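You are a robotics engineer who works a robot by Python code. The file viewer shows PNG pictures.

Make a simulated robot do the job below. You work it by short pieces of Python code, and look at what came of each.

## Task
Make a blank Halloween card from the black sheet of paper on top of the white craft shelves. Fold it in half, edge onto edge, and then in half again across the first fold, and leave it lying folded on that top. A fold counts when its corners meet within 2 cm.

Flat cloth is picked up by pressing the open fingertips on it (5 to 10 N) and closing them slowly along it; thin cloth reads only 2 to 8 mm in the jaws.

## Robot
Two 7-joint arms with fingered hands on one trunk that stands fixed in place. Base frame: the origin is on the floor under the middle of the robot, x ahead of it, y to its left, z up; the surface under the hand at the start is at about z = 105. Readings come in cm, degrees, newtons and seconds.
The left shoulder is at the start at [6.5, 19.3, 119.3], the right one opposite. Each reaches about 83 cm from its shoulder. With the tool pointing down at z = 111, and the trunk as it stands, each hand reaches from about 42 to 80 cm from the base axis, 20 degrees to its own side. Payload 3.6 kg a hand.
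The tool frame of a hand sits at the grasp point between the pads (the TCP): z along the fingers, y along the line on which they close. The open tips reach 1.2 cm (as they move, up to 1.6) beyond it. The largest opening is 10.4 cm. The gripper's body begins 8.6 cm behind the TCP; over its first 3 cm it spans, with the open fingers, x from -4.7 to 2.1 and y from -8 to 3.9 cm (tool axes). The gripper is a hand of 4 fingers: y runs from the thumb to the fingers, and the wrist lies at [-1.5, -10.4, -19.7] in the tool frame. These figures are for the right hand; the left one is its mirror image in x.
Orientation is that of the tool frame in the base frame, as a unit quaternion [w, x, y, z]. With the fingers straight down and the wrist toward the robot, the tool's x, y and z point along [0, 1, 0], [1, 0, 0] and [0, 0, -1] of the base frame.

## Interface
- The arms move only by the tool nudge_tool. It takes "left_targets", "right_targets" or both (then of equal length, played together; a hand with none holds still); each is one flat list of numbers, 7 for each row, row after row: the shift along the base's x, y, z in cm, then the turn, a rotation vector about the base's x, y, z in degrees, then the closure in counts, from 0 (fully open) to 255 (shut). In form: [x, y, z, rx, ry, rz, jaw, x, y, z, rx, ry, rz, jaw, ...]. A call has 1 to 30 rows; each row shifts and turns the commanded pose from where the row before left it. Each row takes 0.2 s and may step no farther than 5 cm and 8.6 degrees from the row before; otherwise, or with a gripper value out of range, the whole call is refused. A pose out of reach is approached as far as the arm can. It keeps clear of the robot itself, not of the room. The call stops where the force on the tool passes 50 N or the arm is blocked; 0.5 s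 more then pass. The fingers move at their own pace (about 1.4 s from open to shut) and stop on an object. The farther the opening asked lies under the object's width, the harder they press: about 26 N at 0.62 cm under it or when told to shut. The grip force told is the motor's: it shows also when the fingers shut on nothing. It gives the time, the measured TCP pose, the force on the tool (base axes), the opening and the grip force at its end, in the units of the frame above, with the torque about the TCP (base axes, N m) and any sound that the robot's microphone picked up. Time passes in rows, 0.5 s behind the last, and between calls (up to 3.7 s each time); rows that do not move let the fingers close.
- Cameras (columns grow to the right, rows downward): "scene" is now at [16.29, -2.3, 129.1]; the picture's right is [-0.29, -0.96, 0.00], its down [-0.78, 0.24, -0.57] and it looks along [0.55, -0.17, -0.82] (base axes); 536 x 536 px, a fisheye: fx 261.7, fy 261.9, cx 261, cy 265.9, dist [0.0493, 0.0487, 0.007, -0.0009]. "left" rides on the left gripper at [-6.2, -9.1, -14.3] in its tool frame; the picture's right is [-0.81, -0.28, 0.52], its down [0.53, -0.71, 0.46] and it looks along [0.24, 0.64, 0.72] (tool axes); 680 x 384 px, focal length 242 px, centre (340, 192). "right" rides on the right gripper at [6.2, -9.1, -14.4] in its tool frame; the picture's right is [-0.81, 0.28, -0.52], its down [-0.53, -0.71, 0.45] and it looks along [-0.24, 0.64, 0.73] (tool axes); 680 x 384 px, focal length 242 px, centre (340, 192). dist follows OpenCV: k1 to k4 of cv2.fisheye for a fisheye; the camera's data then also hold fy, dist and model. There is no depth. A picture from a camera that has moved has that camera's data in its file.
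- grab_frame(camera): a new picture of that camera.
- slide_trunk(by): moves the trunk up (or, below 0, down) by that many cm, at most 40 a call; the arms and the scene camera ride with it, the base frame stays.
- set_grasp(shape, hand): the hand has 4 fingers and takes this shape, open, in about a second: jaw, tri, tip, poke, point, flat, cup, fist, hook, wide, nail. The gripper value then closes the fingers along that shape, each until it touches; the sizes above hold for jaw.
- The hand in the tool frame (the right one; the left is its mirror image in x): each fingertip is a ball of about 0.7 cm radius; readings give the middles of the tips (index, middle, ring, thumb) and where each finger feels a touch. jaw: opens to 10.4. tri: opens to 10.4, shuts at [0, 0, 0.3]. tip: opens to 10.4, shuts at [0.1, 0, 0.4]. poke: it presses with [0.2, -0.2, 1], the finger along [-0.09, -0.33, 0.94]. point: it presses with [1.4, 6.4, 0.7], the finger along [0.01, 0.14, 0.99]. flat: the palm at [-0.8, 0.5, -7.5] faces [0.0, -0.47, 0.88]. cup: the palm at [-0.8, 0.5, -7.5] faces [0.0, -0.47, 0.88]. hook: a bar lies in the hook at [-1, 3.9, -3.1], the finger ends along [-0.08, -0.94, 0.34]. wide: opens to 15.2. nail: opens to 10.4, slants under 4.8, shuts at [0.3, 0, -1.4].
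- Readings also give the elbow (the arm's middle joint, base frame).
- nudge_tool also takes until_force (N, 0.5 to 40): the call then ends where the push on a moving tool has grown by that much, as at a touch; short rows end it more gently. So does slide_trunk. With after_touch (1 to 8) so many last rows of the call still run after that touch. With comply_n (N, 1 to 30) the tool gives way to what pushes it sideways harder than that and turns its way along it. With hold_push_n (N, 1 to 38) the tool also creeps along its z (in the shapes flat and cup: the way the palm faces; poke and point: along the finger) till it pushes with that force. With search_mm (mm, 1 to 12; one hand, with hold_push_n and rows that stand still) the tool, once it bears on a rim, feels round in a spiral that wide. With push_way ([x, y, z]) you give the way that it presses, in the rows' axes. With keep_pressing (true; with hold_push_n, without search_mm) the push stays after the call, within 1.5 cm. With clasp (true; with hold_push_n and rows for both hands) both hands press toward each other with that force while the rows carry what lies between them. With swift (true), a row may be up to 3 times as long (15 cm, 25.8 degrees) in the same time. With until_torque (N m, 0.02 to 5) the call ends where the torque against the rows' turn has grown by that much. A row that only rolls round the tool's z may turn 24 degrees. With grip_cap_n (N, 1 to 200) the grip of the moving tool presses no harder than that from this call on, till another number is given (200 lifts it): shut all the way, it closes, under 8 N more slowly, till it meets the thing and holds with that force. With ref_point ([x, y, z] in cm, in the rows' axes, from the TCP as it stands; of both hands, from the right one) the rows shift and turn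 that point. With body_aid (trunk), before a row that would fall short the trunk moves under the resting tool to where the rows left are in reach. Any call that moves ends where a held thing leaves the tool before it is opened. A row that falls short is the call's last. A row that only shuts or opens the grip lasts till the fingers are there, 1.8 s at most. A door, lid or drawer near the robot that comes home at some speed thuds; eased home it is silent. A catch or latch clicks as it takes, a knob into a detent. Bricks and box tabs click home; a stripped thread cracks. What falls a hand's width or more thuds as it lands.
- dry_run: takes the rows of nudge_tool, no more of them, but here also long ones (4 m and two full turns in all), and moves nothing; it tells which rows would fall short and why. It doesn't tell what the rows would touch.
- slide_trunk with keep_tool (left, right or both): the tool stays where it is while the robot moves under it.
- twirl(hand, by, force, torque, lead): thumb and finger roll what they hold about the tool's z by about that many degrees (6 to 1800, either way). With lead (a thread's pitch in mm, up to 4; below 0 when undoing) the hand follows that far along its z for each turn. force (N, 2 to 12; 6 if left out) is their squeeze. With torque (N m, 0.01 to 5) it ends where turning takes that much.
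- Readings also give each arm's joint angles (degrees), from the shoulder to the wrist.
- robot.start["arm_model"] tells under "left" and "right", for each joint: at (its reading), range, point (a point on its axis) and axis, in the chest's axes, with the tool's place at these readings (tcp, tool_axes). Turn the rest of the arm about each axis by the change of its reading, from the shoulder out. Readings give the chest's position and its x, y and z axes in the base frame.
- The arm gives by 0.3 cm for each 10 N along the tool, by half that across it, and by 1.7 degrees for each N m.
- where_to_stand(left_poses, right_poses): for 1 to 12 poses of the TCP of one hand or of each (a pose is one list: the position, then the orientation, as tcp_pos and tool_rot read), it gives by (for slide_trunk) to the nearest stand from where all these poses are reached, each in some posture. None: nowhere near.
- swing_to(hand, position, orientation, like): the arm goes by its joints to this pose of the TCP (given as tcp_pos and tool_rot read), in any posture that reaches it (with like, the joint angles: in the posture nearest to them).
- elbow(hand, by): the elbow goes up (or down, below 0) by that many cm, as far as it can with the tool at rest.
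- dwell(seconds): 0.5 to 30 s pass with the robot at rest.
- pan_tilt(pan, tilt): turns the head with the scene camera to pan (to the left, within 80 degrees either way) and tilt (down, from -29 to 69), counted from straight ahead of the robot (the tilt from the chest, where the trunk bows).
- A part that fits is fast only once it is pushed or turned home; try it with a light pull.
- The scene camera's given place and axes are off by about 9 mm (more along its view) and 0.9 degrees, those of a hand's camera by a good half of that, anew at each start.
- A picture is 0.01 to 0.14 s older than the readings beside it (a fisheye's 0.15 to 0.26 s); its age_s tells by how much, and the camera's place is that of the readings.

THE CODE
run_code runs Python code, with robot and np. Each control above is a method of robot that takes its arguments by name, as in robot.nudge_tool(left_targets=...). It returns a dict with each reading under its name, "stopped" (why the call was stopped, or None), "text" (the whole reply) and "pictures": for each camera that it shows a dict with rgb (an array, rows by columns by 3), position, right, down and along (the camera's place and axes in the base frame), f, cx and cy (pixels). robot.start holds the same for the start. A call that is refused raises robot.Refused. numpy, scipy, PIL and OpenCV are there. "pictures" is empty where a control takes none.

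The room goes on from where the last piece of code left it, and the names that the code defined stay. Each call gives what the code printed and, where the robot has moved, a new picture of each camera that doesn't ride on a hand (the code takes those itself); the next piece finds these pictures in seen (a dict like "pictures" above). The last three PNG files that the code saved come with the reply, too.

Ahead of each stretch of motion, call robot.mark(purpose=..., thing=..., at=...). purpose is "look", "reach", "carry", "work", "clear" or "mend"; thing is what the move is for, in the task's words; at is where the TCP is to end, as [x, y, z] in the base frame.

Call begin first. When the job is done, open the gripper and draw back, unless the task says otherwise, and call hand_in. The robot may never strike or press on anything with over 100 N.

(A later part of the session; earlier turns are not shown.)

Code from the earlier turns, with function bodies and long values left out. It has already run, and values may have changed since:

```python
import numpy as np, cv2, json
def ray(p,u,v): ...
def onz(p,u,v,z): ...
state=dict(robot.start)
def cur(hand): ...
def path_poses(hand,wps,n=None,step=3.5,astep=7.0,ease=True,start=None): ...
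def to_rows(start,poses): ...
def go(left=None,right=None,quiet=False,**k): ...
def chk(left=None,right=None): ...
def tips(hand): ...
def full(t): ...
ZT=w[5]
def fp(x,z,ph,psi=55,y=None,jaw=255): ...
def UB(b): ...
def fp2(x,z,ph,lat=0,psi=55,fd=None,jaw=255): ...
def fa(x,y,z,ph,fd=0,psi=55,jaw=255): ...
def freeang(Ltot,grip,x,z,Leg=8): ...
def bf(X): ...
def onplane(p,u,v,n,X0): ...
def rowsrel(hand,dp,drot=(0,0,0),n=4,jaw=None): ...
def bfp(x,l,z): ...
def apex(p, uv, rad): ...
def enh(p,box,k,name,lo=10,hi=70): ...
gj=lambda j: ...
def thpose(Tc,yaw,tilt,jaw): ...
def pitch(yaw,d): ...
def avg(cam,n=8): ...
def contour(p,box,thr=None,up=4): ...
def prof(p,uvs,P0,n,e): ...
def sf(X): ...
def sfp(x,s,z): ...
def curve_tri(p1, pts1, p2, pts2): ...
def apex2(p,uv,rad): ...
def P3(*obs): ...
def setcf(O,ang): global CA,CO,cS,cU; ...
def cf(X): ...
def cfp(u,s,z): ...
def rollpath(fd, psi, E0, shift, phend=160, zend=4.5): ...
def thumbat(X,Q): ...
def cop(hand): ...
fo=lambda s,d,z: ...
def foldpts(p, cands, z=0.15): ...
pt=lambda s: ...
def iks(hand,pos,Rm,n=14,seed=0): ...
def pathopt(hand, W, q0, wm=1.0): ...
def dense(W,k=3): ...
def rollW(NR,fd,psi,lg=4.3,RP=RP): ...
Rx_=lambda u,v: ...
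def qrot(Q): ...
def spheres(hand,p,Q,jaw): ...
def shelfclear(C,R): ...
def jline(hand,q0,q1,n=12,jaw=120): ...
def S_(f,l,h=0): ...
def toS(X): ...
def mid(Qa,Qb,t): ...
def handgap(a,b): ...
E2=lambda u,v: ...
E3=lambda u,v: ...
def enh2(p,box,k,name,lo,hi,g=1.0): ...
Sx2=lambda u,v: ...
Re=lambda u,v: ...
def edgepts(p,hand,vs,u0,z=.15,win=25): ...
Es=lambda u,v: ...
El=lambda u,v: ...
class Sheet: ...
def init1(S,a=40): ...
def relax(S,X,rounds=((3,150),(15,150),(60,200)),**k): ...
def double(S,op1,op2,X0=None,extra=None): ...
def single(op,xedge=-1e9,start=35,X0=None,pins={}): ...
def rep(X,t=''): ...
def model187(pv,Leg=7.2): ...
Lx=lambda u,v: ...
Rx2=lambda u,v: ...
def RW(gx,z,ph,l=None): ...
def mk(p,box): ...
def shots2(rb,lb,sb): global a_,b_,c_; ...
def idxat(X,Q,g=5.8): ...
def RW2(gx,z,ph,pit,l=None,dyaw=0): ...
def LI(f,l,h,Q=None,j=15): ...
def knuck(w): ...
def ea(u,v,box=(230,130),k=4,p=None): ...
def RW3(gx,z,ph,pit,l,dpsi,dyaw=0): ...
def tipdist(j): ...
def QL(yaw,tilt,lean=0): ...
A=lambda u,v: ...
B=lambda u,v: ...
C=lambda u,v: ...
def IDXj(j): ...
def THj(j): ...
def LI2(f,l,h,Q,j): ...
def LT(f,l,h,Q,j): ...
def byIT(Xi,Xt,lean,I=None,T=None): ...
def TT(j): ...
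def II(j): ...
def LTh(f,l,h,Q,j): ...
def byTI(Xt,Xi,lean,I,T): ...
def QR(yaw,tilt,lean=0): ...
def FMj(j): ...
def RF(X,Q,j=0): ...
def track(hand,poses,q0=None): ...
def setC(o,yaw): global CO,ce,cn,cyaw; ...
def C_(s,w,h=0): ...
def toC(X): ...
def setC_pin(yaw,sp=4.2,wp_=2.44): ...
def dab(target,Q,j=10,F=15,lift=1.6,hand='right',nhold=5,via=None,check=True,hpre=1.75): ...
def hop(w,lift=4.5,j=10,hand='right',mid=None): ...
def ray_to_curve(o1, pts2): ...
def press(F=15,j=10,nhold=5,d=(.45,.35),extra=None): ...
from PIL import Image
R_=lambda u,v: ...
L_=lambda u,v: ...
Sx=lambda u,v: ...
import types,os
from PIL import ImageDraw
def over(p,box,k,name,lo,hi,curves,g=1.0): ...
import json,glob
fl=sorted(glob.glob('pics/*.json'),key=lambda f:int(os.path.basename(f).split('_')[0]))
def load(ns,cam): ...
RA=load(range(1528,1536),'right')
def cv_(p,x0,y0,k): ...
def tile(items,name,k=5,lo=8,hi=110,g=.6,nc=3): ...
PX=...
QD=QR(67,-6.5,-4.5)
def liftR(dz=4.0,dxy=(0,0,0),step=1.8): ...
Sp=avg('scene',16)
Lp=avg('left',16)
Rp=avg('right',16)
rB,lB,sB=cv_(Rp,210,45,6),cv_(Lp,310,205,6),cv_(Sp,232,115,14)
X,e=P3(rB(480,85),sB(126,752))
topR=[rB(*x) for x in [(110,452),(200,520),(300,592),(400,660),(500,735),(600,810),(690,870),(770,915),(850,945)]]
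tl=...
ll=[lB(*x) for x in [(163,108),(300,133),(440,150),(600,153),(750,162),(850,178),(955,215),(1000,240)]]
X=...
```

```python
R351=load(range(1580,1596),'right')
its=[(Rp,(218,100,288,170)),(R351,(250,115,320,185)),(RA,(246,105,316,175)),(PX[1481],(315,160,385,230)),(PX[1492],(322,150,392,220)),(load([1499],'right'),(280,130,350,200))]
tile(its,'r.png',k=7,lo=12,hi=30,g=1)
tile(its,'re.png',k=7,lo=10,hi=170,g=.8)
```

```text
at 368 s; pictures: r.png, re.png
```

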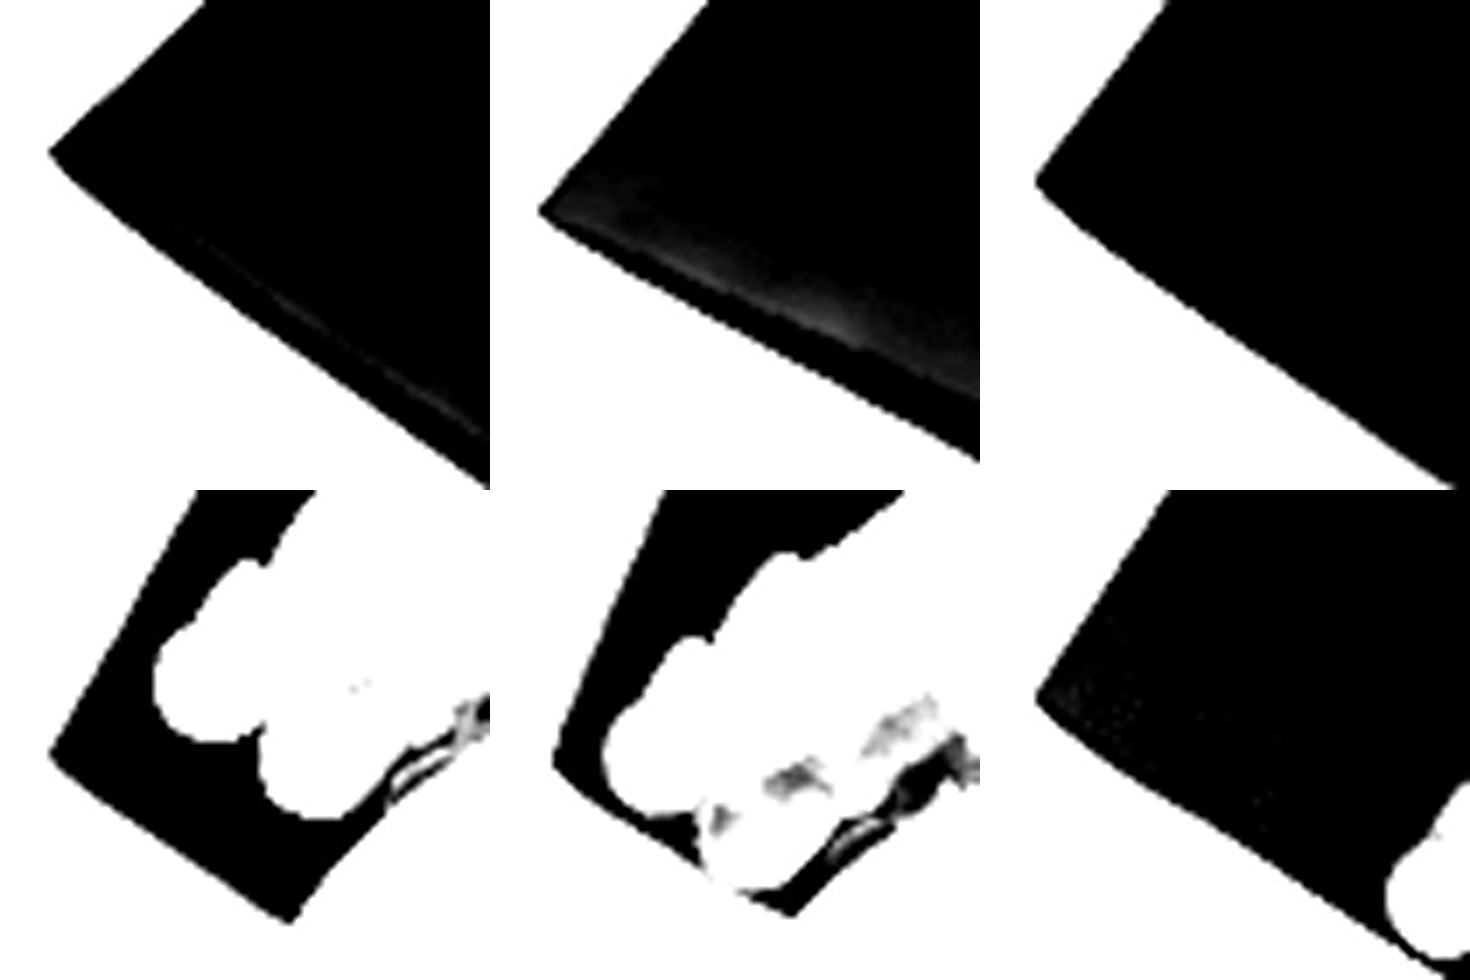

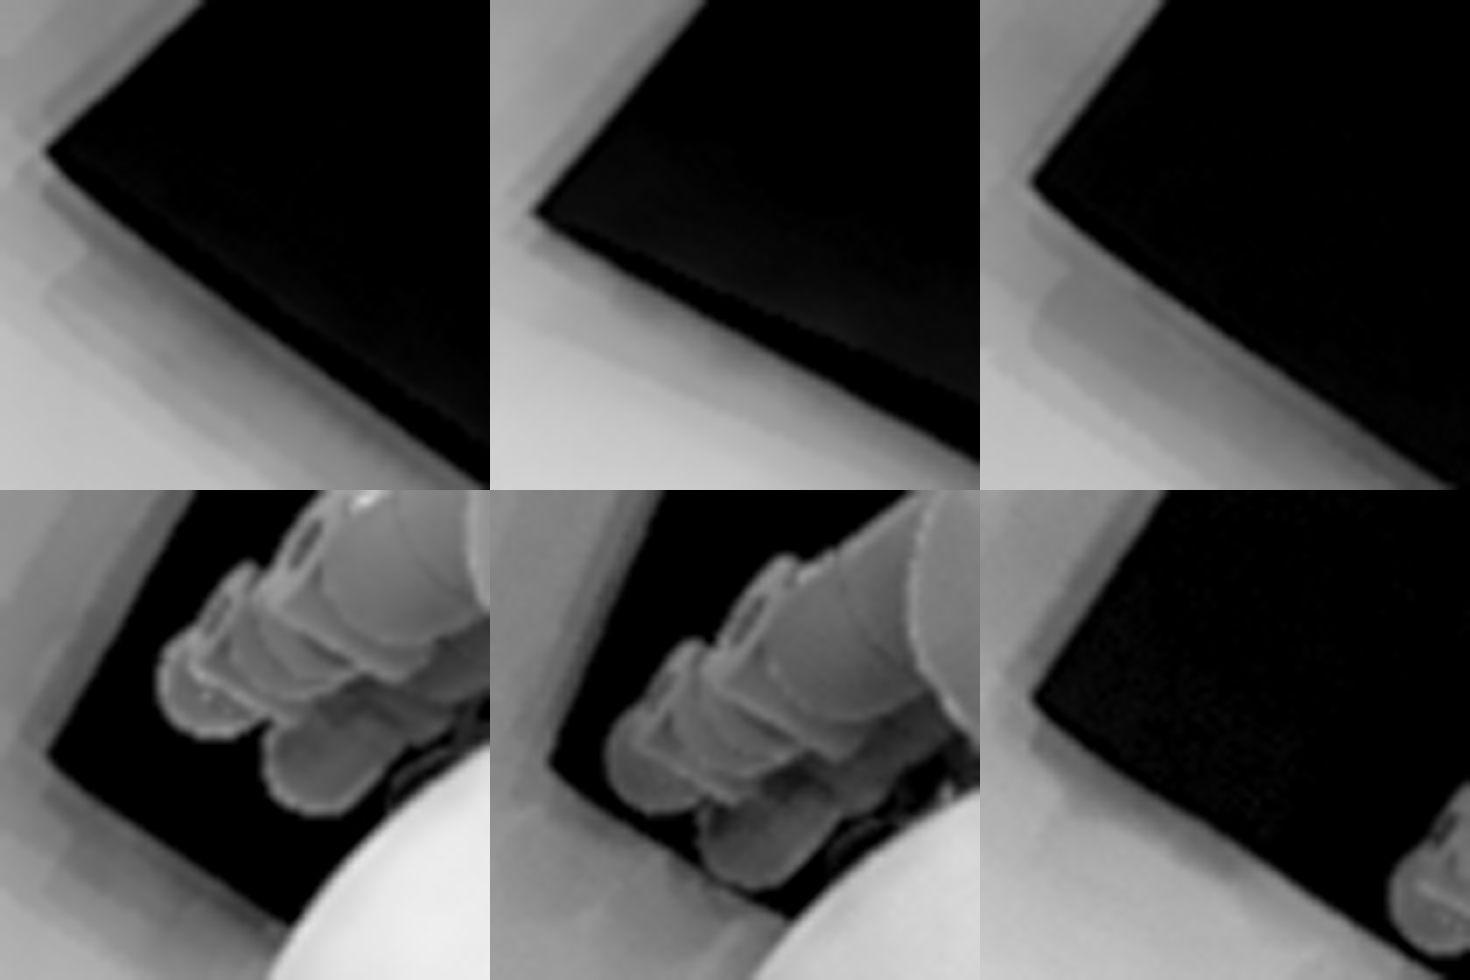

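```python
def groups(cam,lo,hi):
    out=[]
    for f in fl:
        n,c=os.path.basename(f)[:-5].split('_'); n=int(n)
        if c!=cam or not lo<=n<=hi: continue
        pos=json.load(open(f))['position']
        if out and np.abs(np.array(out[-1][0])-pos).max()<.02 and n-out[-1][1][-1]<=6: out[-1][1].append(n)
        else: out.append([pos,[n]])
    return out
gs=groups('scene',1250,1500); print([(g[1][0],len(g[1])) for g in gs])
def tileC(items,name,k=3,nc=4,g=.6,mx=200):
    ims=[]
    for lab,p,box in items:
        a=np.clip(p['rgb'][box[1]:box[3],box[0]:box[2]]/mx,0,1)**g*255
        im=Image.fromarray(cv2.resize(a.astype(np.uint8),None,fx=k,fy=k,interpolation=cv2.INTER_CUBIC)); ImageDraw.Draw(im).text((4,4),str(lab),fill='blue'); ims.append(np.array(im))
    while len(ims)%nc: ims.append(np.zeros_like(ims[0]))
    Image.fromarray(np.vstack([np.hstack(ims[i:i+nc]) for i in range(0,len(ims),nc)])).save(name)
tileC([(g[1][0],load(g[1],'scene'),(205,90,335,200)) for g in gs][-16:],'s.png',k=3)
gr=groups('right',1250,1430); print([(g[1][0],len(g[1])) for g in gr])
tileC([(g[1][0],load(g[1],'right'),(200,40,480,290)) for g in gr if len(g[1])>1 or g[1][0] in (1416,1257)][-8:],'r.png',k=1.6)
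```

```text
[(1250, 12), (1289, 8), (1301, 2), (1319, 8), (1331, 2), (1349, 10), (1373, 2), (1384, 1), (1388, 2), (1406, 12), (1430, 2), (1440, 8), (1453, 2), (1460, 2), (1466, 2), (1473, 2), (1479, 2), (1494, 2)]
[(1257, 2), (1269, 9), (1299, 9), (1329, 9), (1371, 9), (1386, 9), (1416, 1), (1428, 1)]
at 368 s; pictures: s.png, r.png
```

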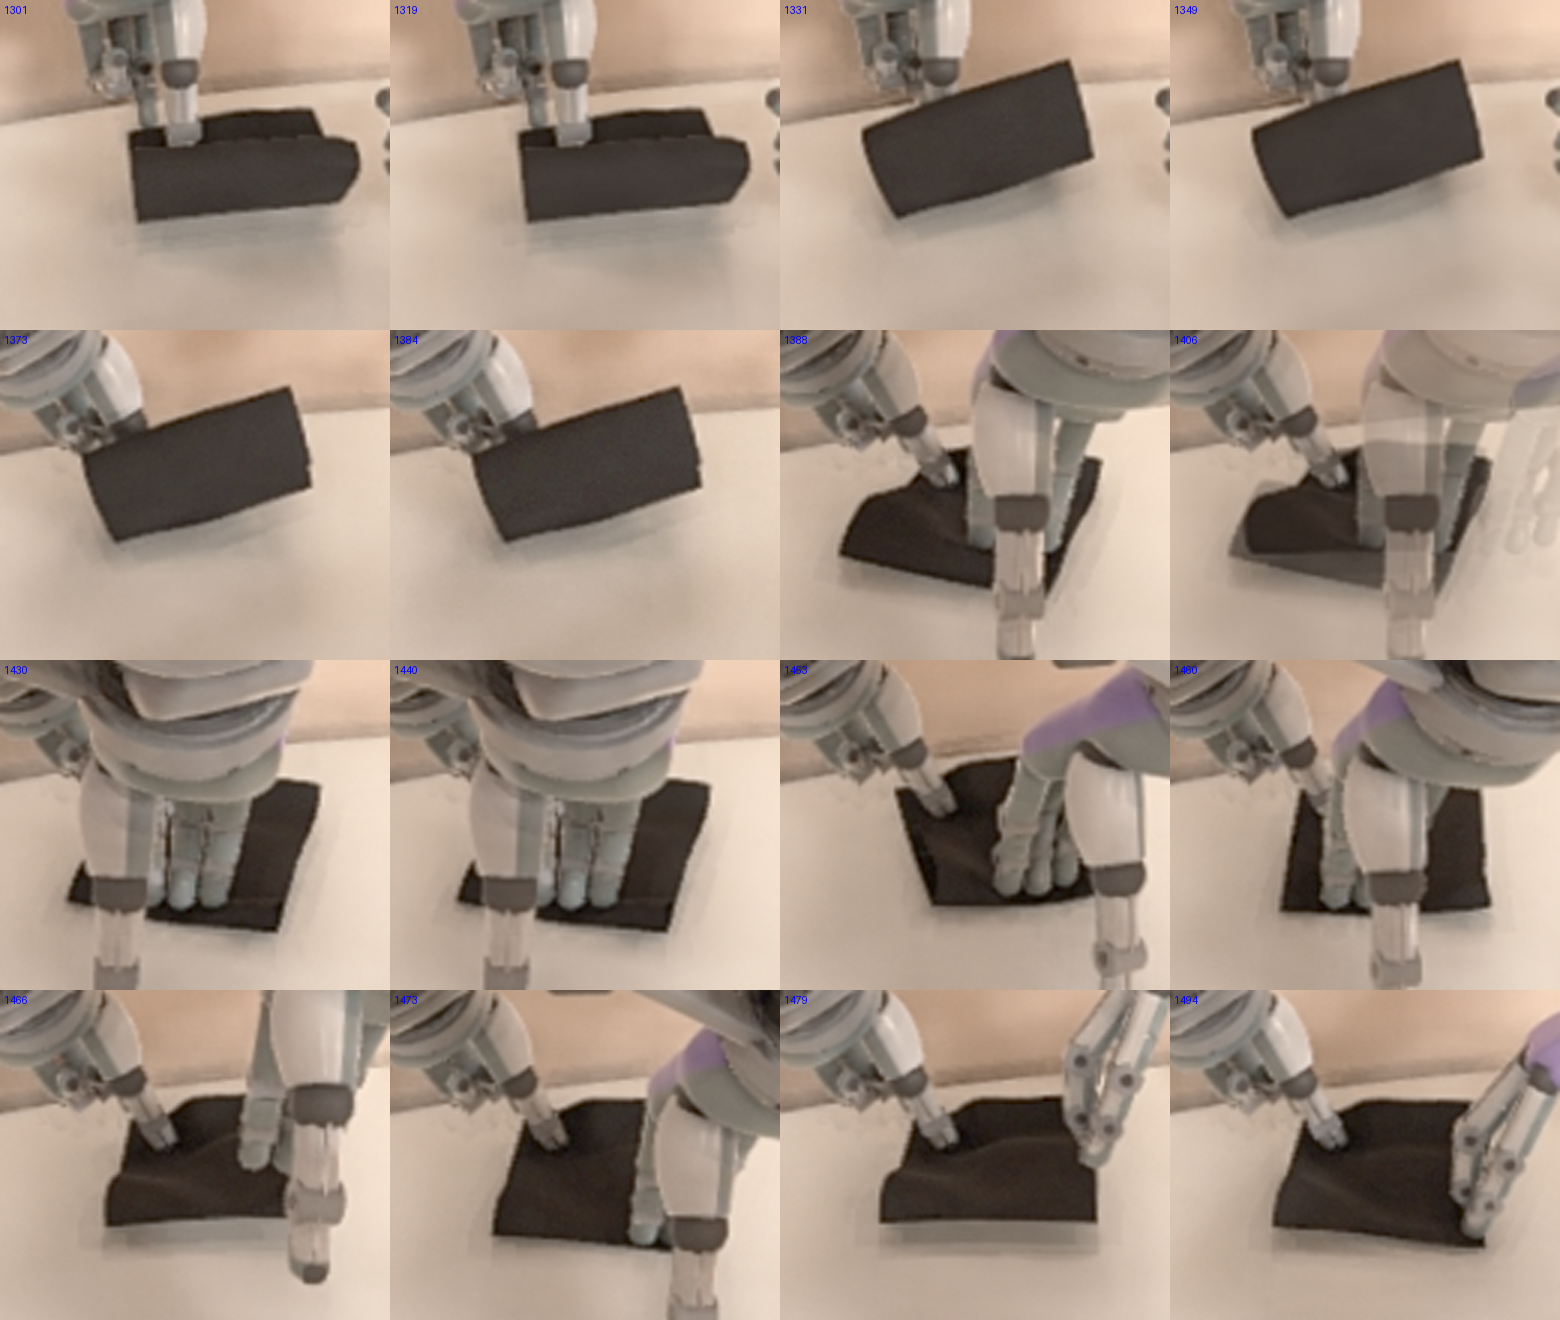

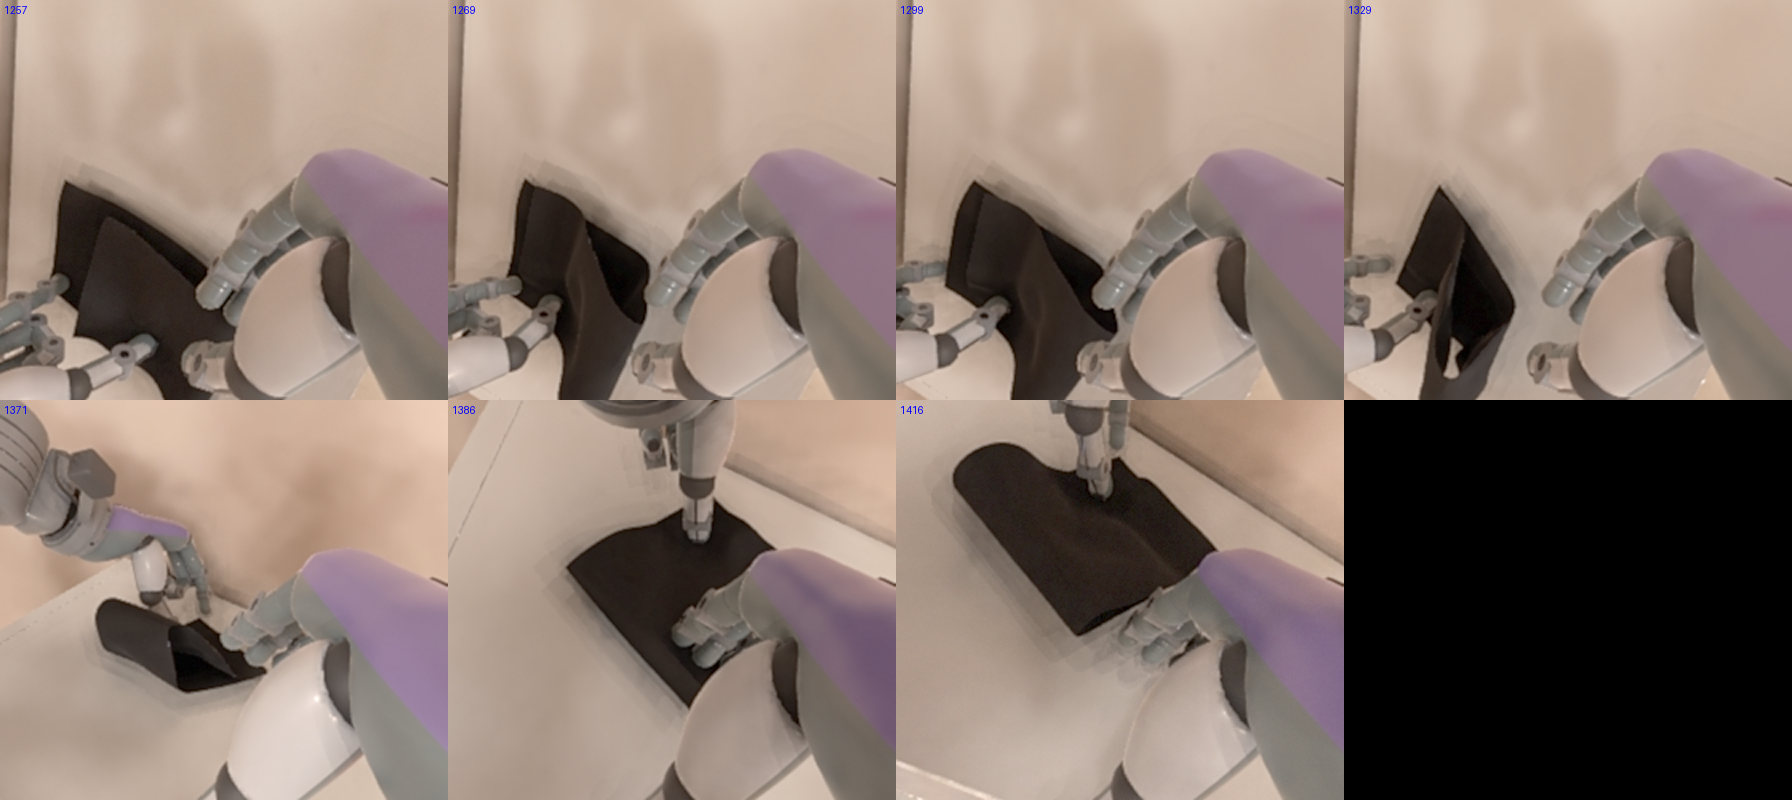

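```python
def run(op1,op2,pin=None,Leg=7.2,extra=None):
    S_m=Sheet(Leg=Leg)
    if pin is not None: S_m.pins={S_m.id(*pin[0]):(None,None,pin[1])}
    X,Cc,Mm=double(S_m,op1,op2,extra=extra)
    far=lambda i,js:X[[S_m.id(i,j) for j in js],2].round(1).tolist()
    return S_m,X,dict(L1=far(16,range(6,-1,-1)),L2=far(16,range(6,13)),L3=far(0,range(6,13)),L4=far(0,range(6,-1,-1)),apex=X[S_m.id(8,6),2].round(1),nl=X[S_m.id(8,0),2].round(1),hump=X[[S_m.id(i,0) for i in range(7,1,-1)],2].round(1).tolist())
for nm,op1,op2 in (('80',80,80),('65/100',65,100),('ends 15',np.r_[15,15,[80]*12,15,15],80),('40',40,40)):
    print(nm,'pinned',run(op1,op2,((2,1),.12))[2]); print(nm,'free',run(op1,op2)[2])
```

```text
80 pinned {'L1': [0.7, 0.1, -0.0, -0.0, -0.0, -0.0, -0.0], 'L2': [0.7, 1.1, 1.0, 0.6, 0.3, 0.1, 0.0], 'L3': [2.7, 1.6, 1.0, 0.6, 0.3, 0.1, 0.0], 'L4': [2.7, 2.9, 2.4, 1.6, 0.7, 0.2, 0.0], 'apex': np.float64(1.6), 'nl': np.float64(0.6), 'hump': [1.4, 1.6, 1.2, 0.7, 0.3, 0.0]}
80 free {'L1': [1.1, 0.3, -0.0, -0.0, -0.0, -0.0, -0.0], 'L2': [1.1, 1.8, 1.8, 1.5, 1.1, 0.7, 0.4], 'L3': [4.1, 2.9, 2.0, 1.6, 1.2, 0.9, 0.7], 'L4': [4.1, 4.9, 5.4, 5.6, 5.7, 5.7, 5.8], 'apex': np.float64(1.1), 'nl': np.float64(0.9), 'hump': [2.1, 3.1, 3.8, 4.3, 4.7, 5.1]}
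65/100 pinned {'L1': [0.5, 0.1, -0.0, -0.0, -0.0, -0.0, -0.0], 'L2': [0.5, 0.8, 0.6, 0.3, 0.1, 0.0, -0.0], 'L3': [1.9, 1.0, 0.6, 0.4, 0.2, 0.0, 0.0], 'L4': [1.9, 2.0, 1.7, 1.1, 0.4, 0.1, 0.0], 'apex': np.float64(1.9), 'nl': np.float64(1.2), 'hump': [2.1, 2.2, 1.8, 1.1, 0.5, 0.1]}
65/100 free {'L1': [0.8, 0.2, -0.0, -0.0, -0.0, -0.0, -0.0], 'L2': [0.8, 1.3, 1.4, 1.1, 0.8, 0.5, 0.2], 'L3': [3.3, 2.3, 1.5, 1.1, 0.8, 0.7, 0.6], 'L4': [3.3, 3.9, 4.2, 4.4, 4.4, 4.4, 4.5], 'apex': np.float64(1.4), 'nl': np.float64(1.4), 'hump': [2.7, 3.6, 4.0, 4.3, 4.4, 4.4]}
ends 15 pinned {'L1': [0.3, 0.1, -0.0, -0.0, -0.0, -0.0, -0.0], 'L2': [0.3, 0.4, 0.3, 0.2, 0.0, 0.0, 0.0], 'L3': [1.5, 0.9, 0.4, 0.2, 0.1, 0.0, 0.0], 'L4': [1.5, 1.4, 1.1, 0.7, 0.3, 0.1, 0.0], 'apex': np.float64(1.6), 'nl': np.float64(1.0), 'hump': [1.7, 1.9, 1.6, 1.0, 0.5, 0.1]}
ends 15 free {'L1': [0.5, 0.2, 0.0, -0.0, -0.0, -0.0, -0.0], 'L2': [0.5, 0.6, 0.6, 0.4, 0.2, 0.1, 0.0], 'L3': [2.2, 1.6, 0.9, 0.5, 0.3, 0.1, 0.1], 'L4': [2.2, 2.4, 2.5, 2.5, 2.5, 2.5, 2.4], 'apex': np.float64(1.4), 'nl': np.float64(1.2), 'hump': [2.2, 2.8, 3.1, 3.1, 3.0, 2.8]}
40 pinned {'L1': [0.3, 0.0, -0.0, -0.0, -0.0, -0.0, -0.0], 'L2': [0.3, 0.5, 0.3, 0.2, 0.1, 0.0, 0.0], 'L3': [1.1, 0.6, 0.4, 0.2, 0.1, 0.1, 0.0], 'L4': [1.1, 1.3, 1.1, 0.8, 0.4, 0.2, 0.1], 'apex': np.float64(0.6), 'nl': np.float64(0.3), 'hump': [0.7, 0.8, 0.6, 0.4, 0.2, 0.0]}
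40 free {'L1': [0.4, 0.1, -0.0, -0.0, -0.0, -0.0, -0.0], 'L2': [0.4, 0.5, 0.4, 0.2, 0.1, 0.0, 0.0], 'L3': [1.2, 0.7, 0.4, 0.2, 0.1, 0.1, 0.1], 'L4': [1.2, 1.5, 1.6, 1.4, 1.2, 1.0, 0.8], 'apex': np.float64(0.6), 'nl': np.float64(0.3), 'hump': [0.8, 1.1, 1.1, 1.1, 1.0, 0.9]}
at 368 s; pictures: none, as the robot has not moved
```

```python
A1=load(range(1375,1383),'right'); A2=load(range(1333,1341),'right'); A3=load(range(1273,1281),'right'); A4=load([1416],'right')
tile([(A1,(250,145,380,245)),(A2,(215,175,345,275))],'r.png',k=7,lo=8,hi=60,g=.7,nc=2)
tile([(A3,(230,145,350,275)),(A4,(228,60,348,190))],'re.png',k=7,lo=8,hi=60,g=.7,nc=2)
```

```text
at 368 s; pictures: r.png, re.png
```

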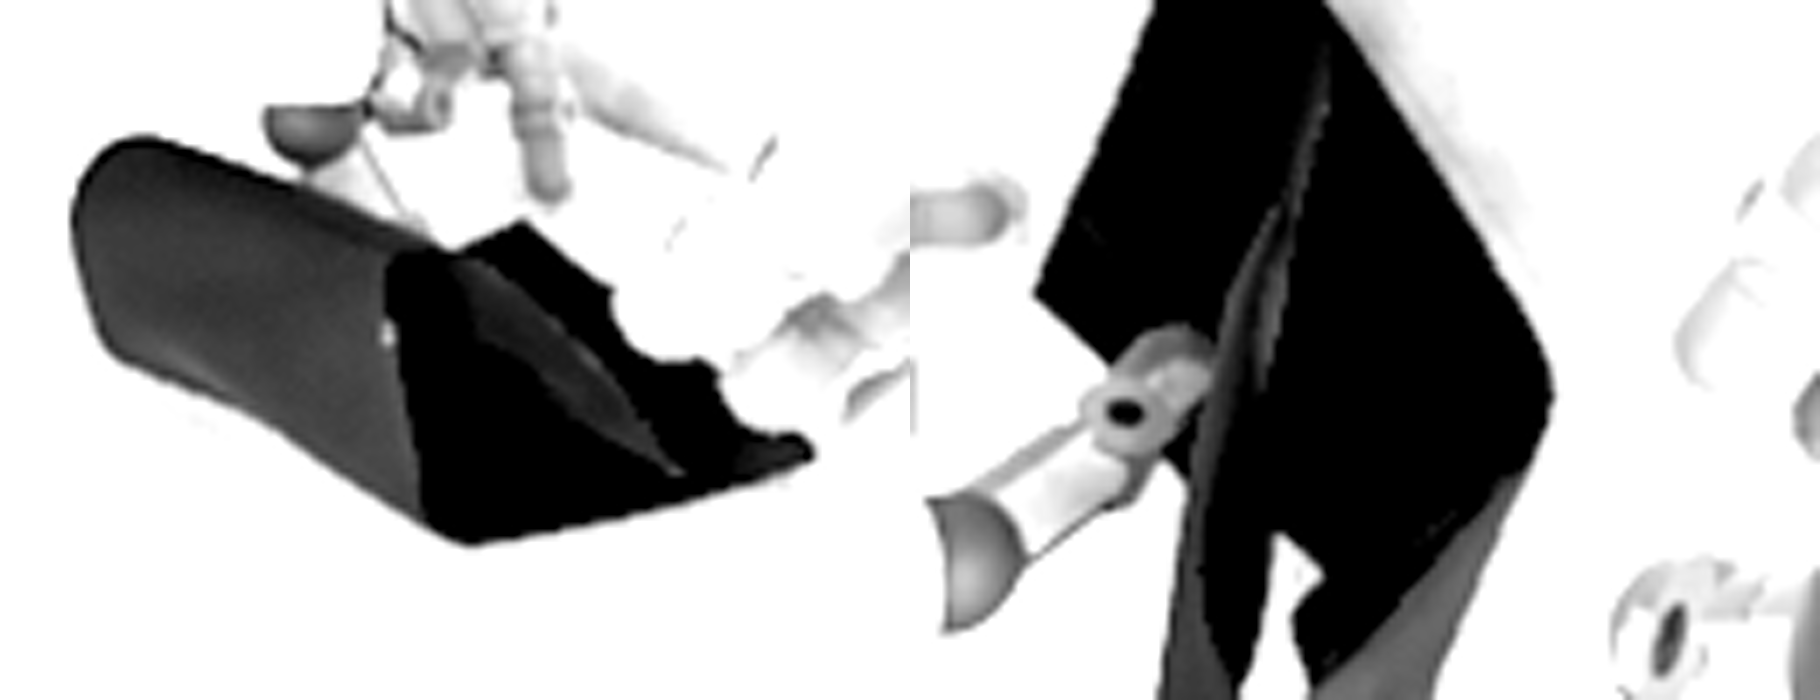

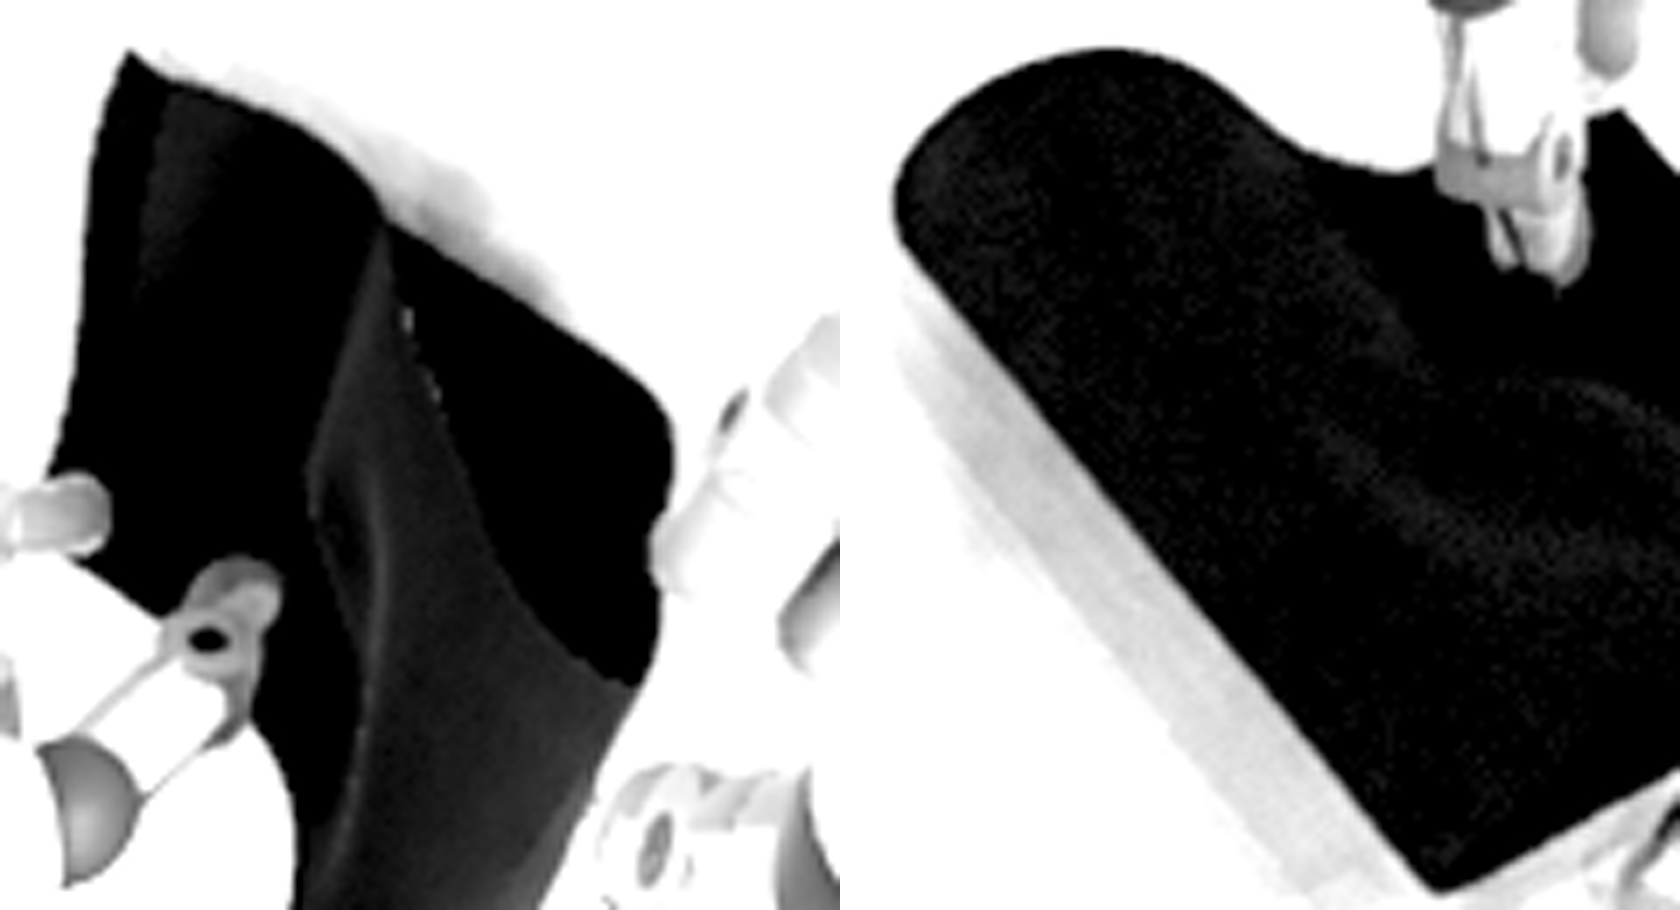

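```python
robot.mark(purpose='work',thing='black sheet of paper',at=list(cur('left')[0]))
r=go(left=[[0,0,-.3,0,0,0,158],[0,0,-.25,0,0,0,158]]+[[0,0,0,0,0,0,158]]*3,hold_push_n=26,push_way=[0,0,-1],keep_pressing=True,quiet=True)
print(r['time'],state['left_mean force'],[toC(x) for x in tips('left')],toC(cop('left')))
w0=RF(C_(2.0,10.2,4.3),QD,10); w1=RF(C_(2.1,9.3,3.6),QD,10); w=RF(C_(2.0,9.45,1.6),QD,10)
st,ps=path_poses('right',[w0,w1,w],step=1.5); rows=to_rows(st,ps); print(len(rows),full(chk(right=rows)),min(handgap((*cur('left'),158),x)[0] for x in ps))
wE=RF(C_(1.15,12.9,1.2),QD,10)
robot.mark(purpose='work',thing='black sheet of paper',at=list(wE[0]))
go(right=rows,quiet=True)
press(13,nhold=3,d=(.4,.3))
print(toC(cop('right')))
shots2((230,30,430,230),(270,190,540,384),(225,115,335,185))
```

```text
369.1 [0.21, 4.32, 24.49] [array([-0.42, -0.04,  1.1 ]), array([ 3.67, -2.09,  5.43]), array([ 4.83, -3.61,  5.19]), array([3.24, 2.08, 1.11])] [1.22 0.99 0.2 ]
5 every row is in reach 5.1
372.7 None [-2.45, -2.33, 13.94] [3.48, 2.42, 24.73] [array([3.64, 9.35, 0.93]), array([1.98, 9.38, 1.08]), array([0.38, 9.4 , 1.47]), array([ 3.55, 20.76,  1.98])]
[2.12 8.94 0.2 ]
at 373 s; pictures: scene, r.png, l.png, s.png
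```

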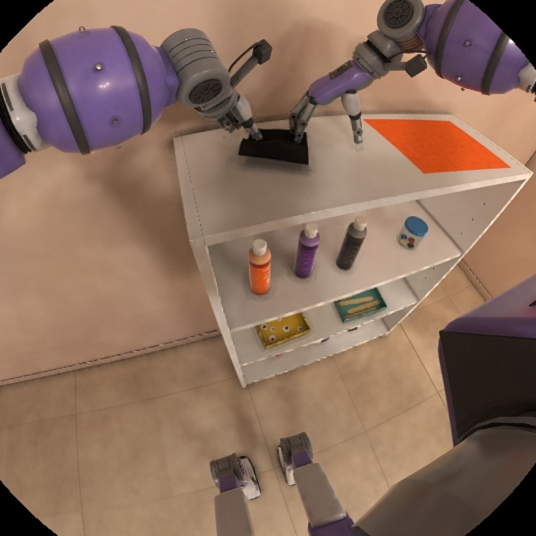

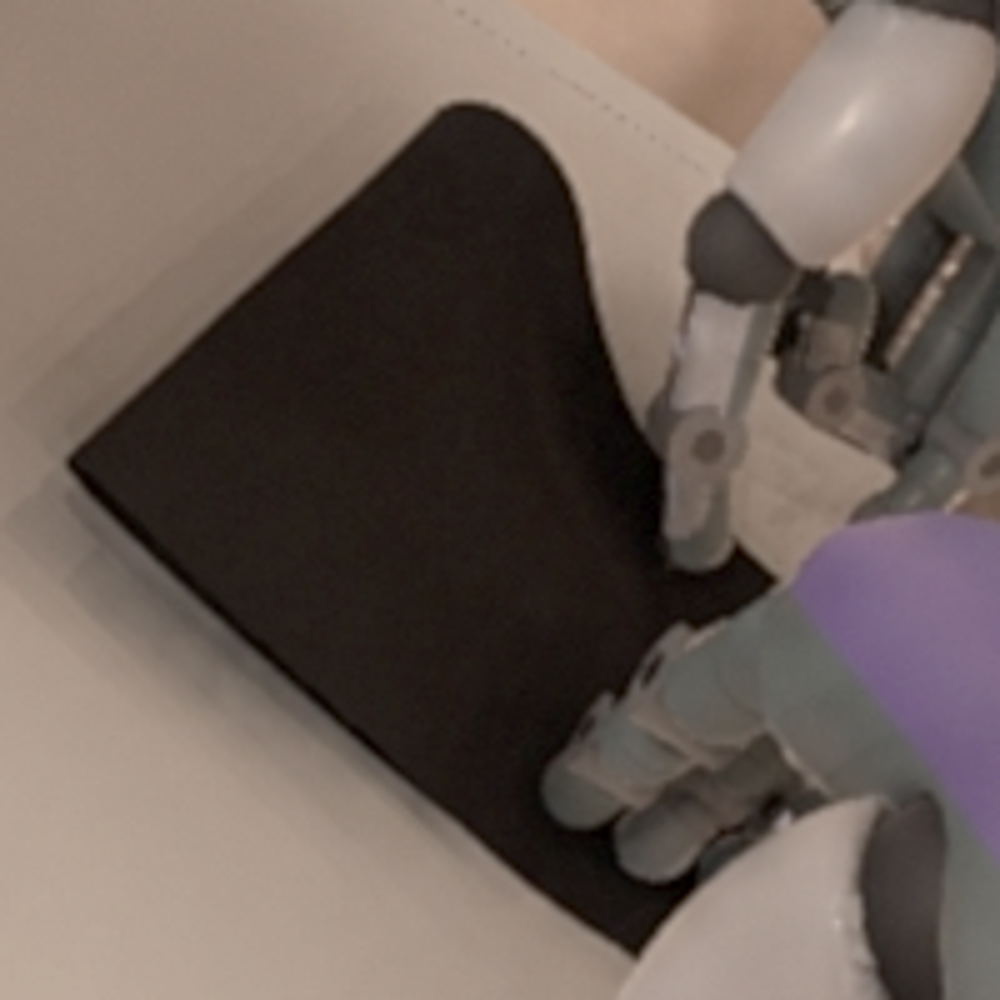

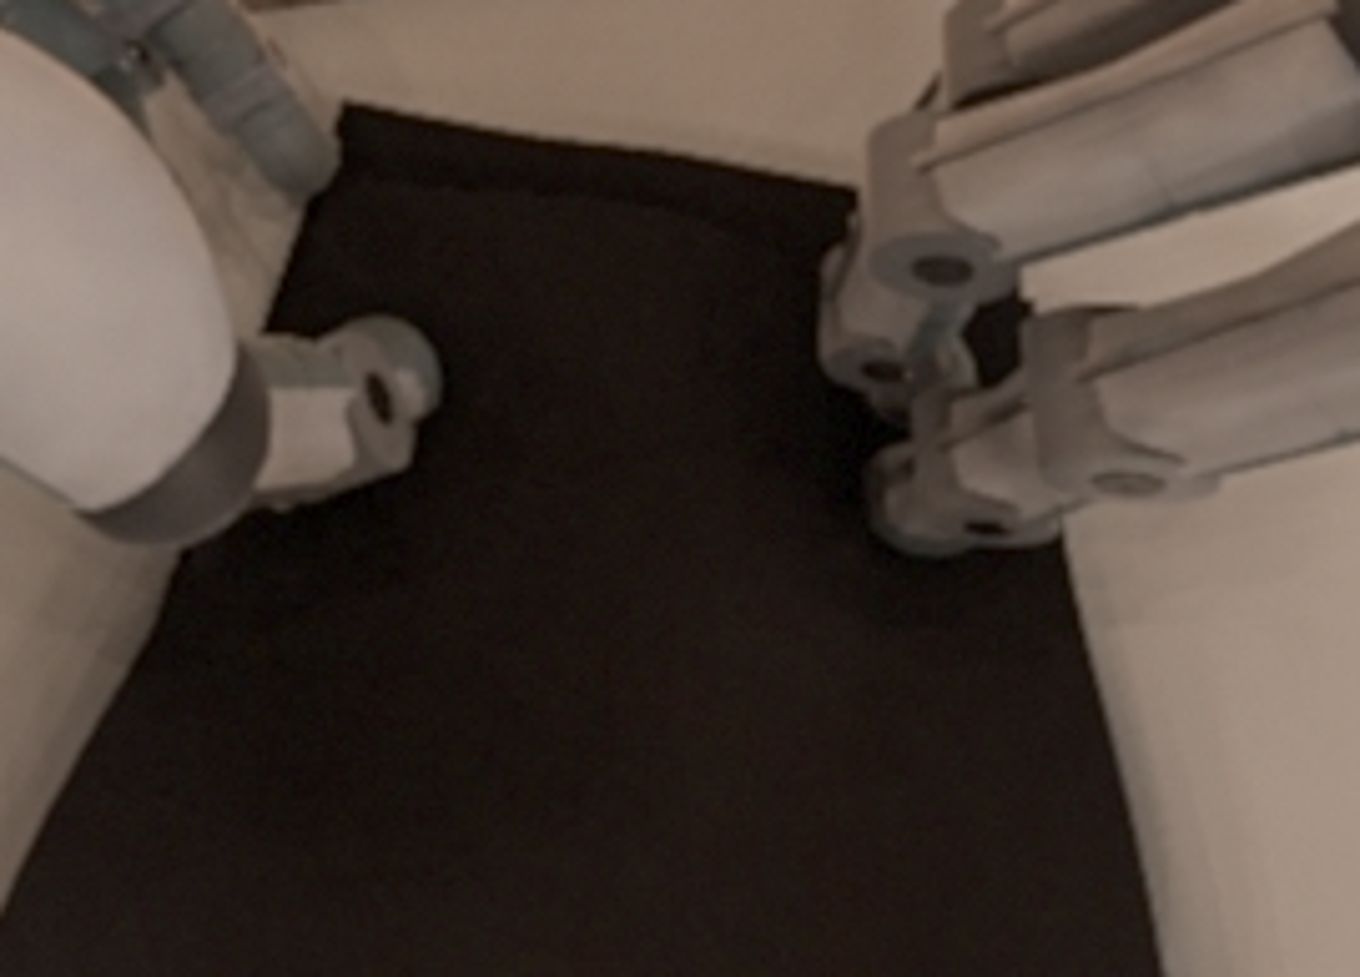

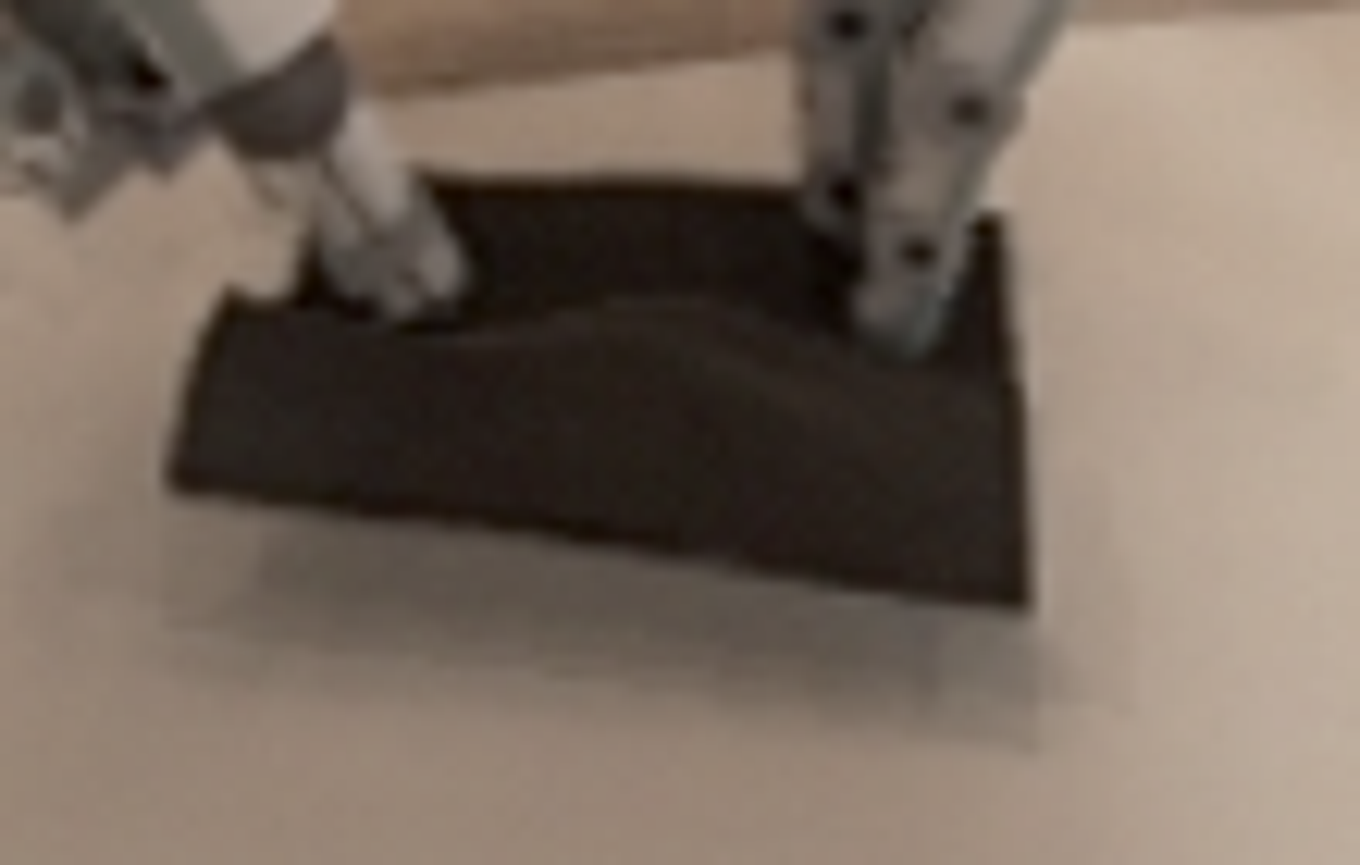

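```python
dvec=(C_(-.06,1,0)-C_(0,0,0))
rows=[[0,0,.12,0,0,0,10]]+[list(dvec*.3)+[0,0,0,10]]*7
r=go(right=rows,hold_push_n=8,push_way=[0,0,-1],keep_pressing=True,quiet=True)
F=np.array(state['right_contact_force']); print(r['time'],r['stopped'],F,'along',F@dvec,state['left_contact_force'],[toC(x) for x in tips('right')],[toC(x) for x in tips('left')[[0,3]]])
shots2((230,30,430,230),(270,190,540,384),(225,115,335,185))
```

```text
374.9 None [0.5 2.6 7.2] along -2.634391070999525 [2.2, 2.0, 25.7] [array([ 3.6 , 12.19,  0.96]), array([ 1.84, 11.67,  1.16]), array([ 0.35, 11.51,  1.67]), array([ 3.53, 22.87,  2.26])] [array([-0.43, -0.07,  1.22]), array([3.31, 2.09, 1.27])]
at 375 s; pictures: scene, r.png, l.png, s.png
```

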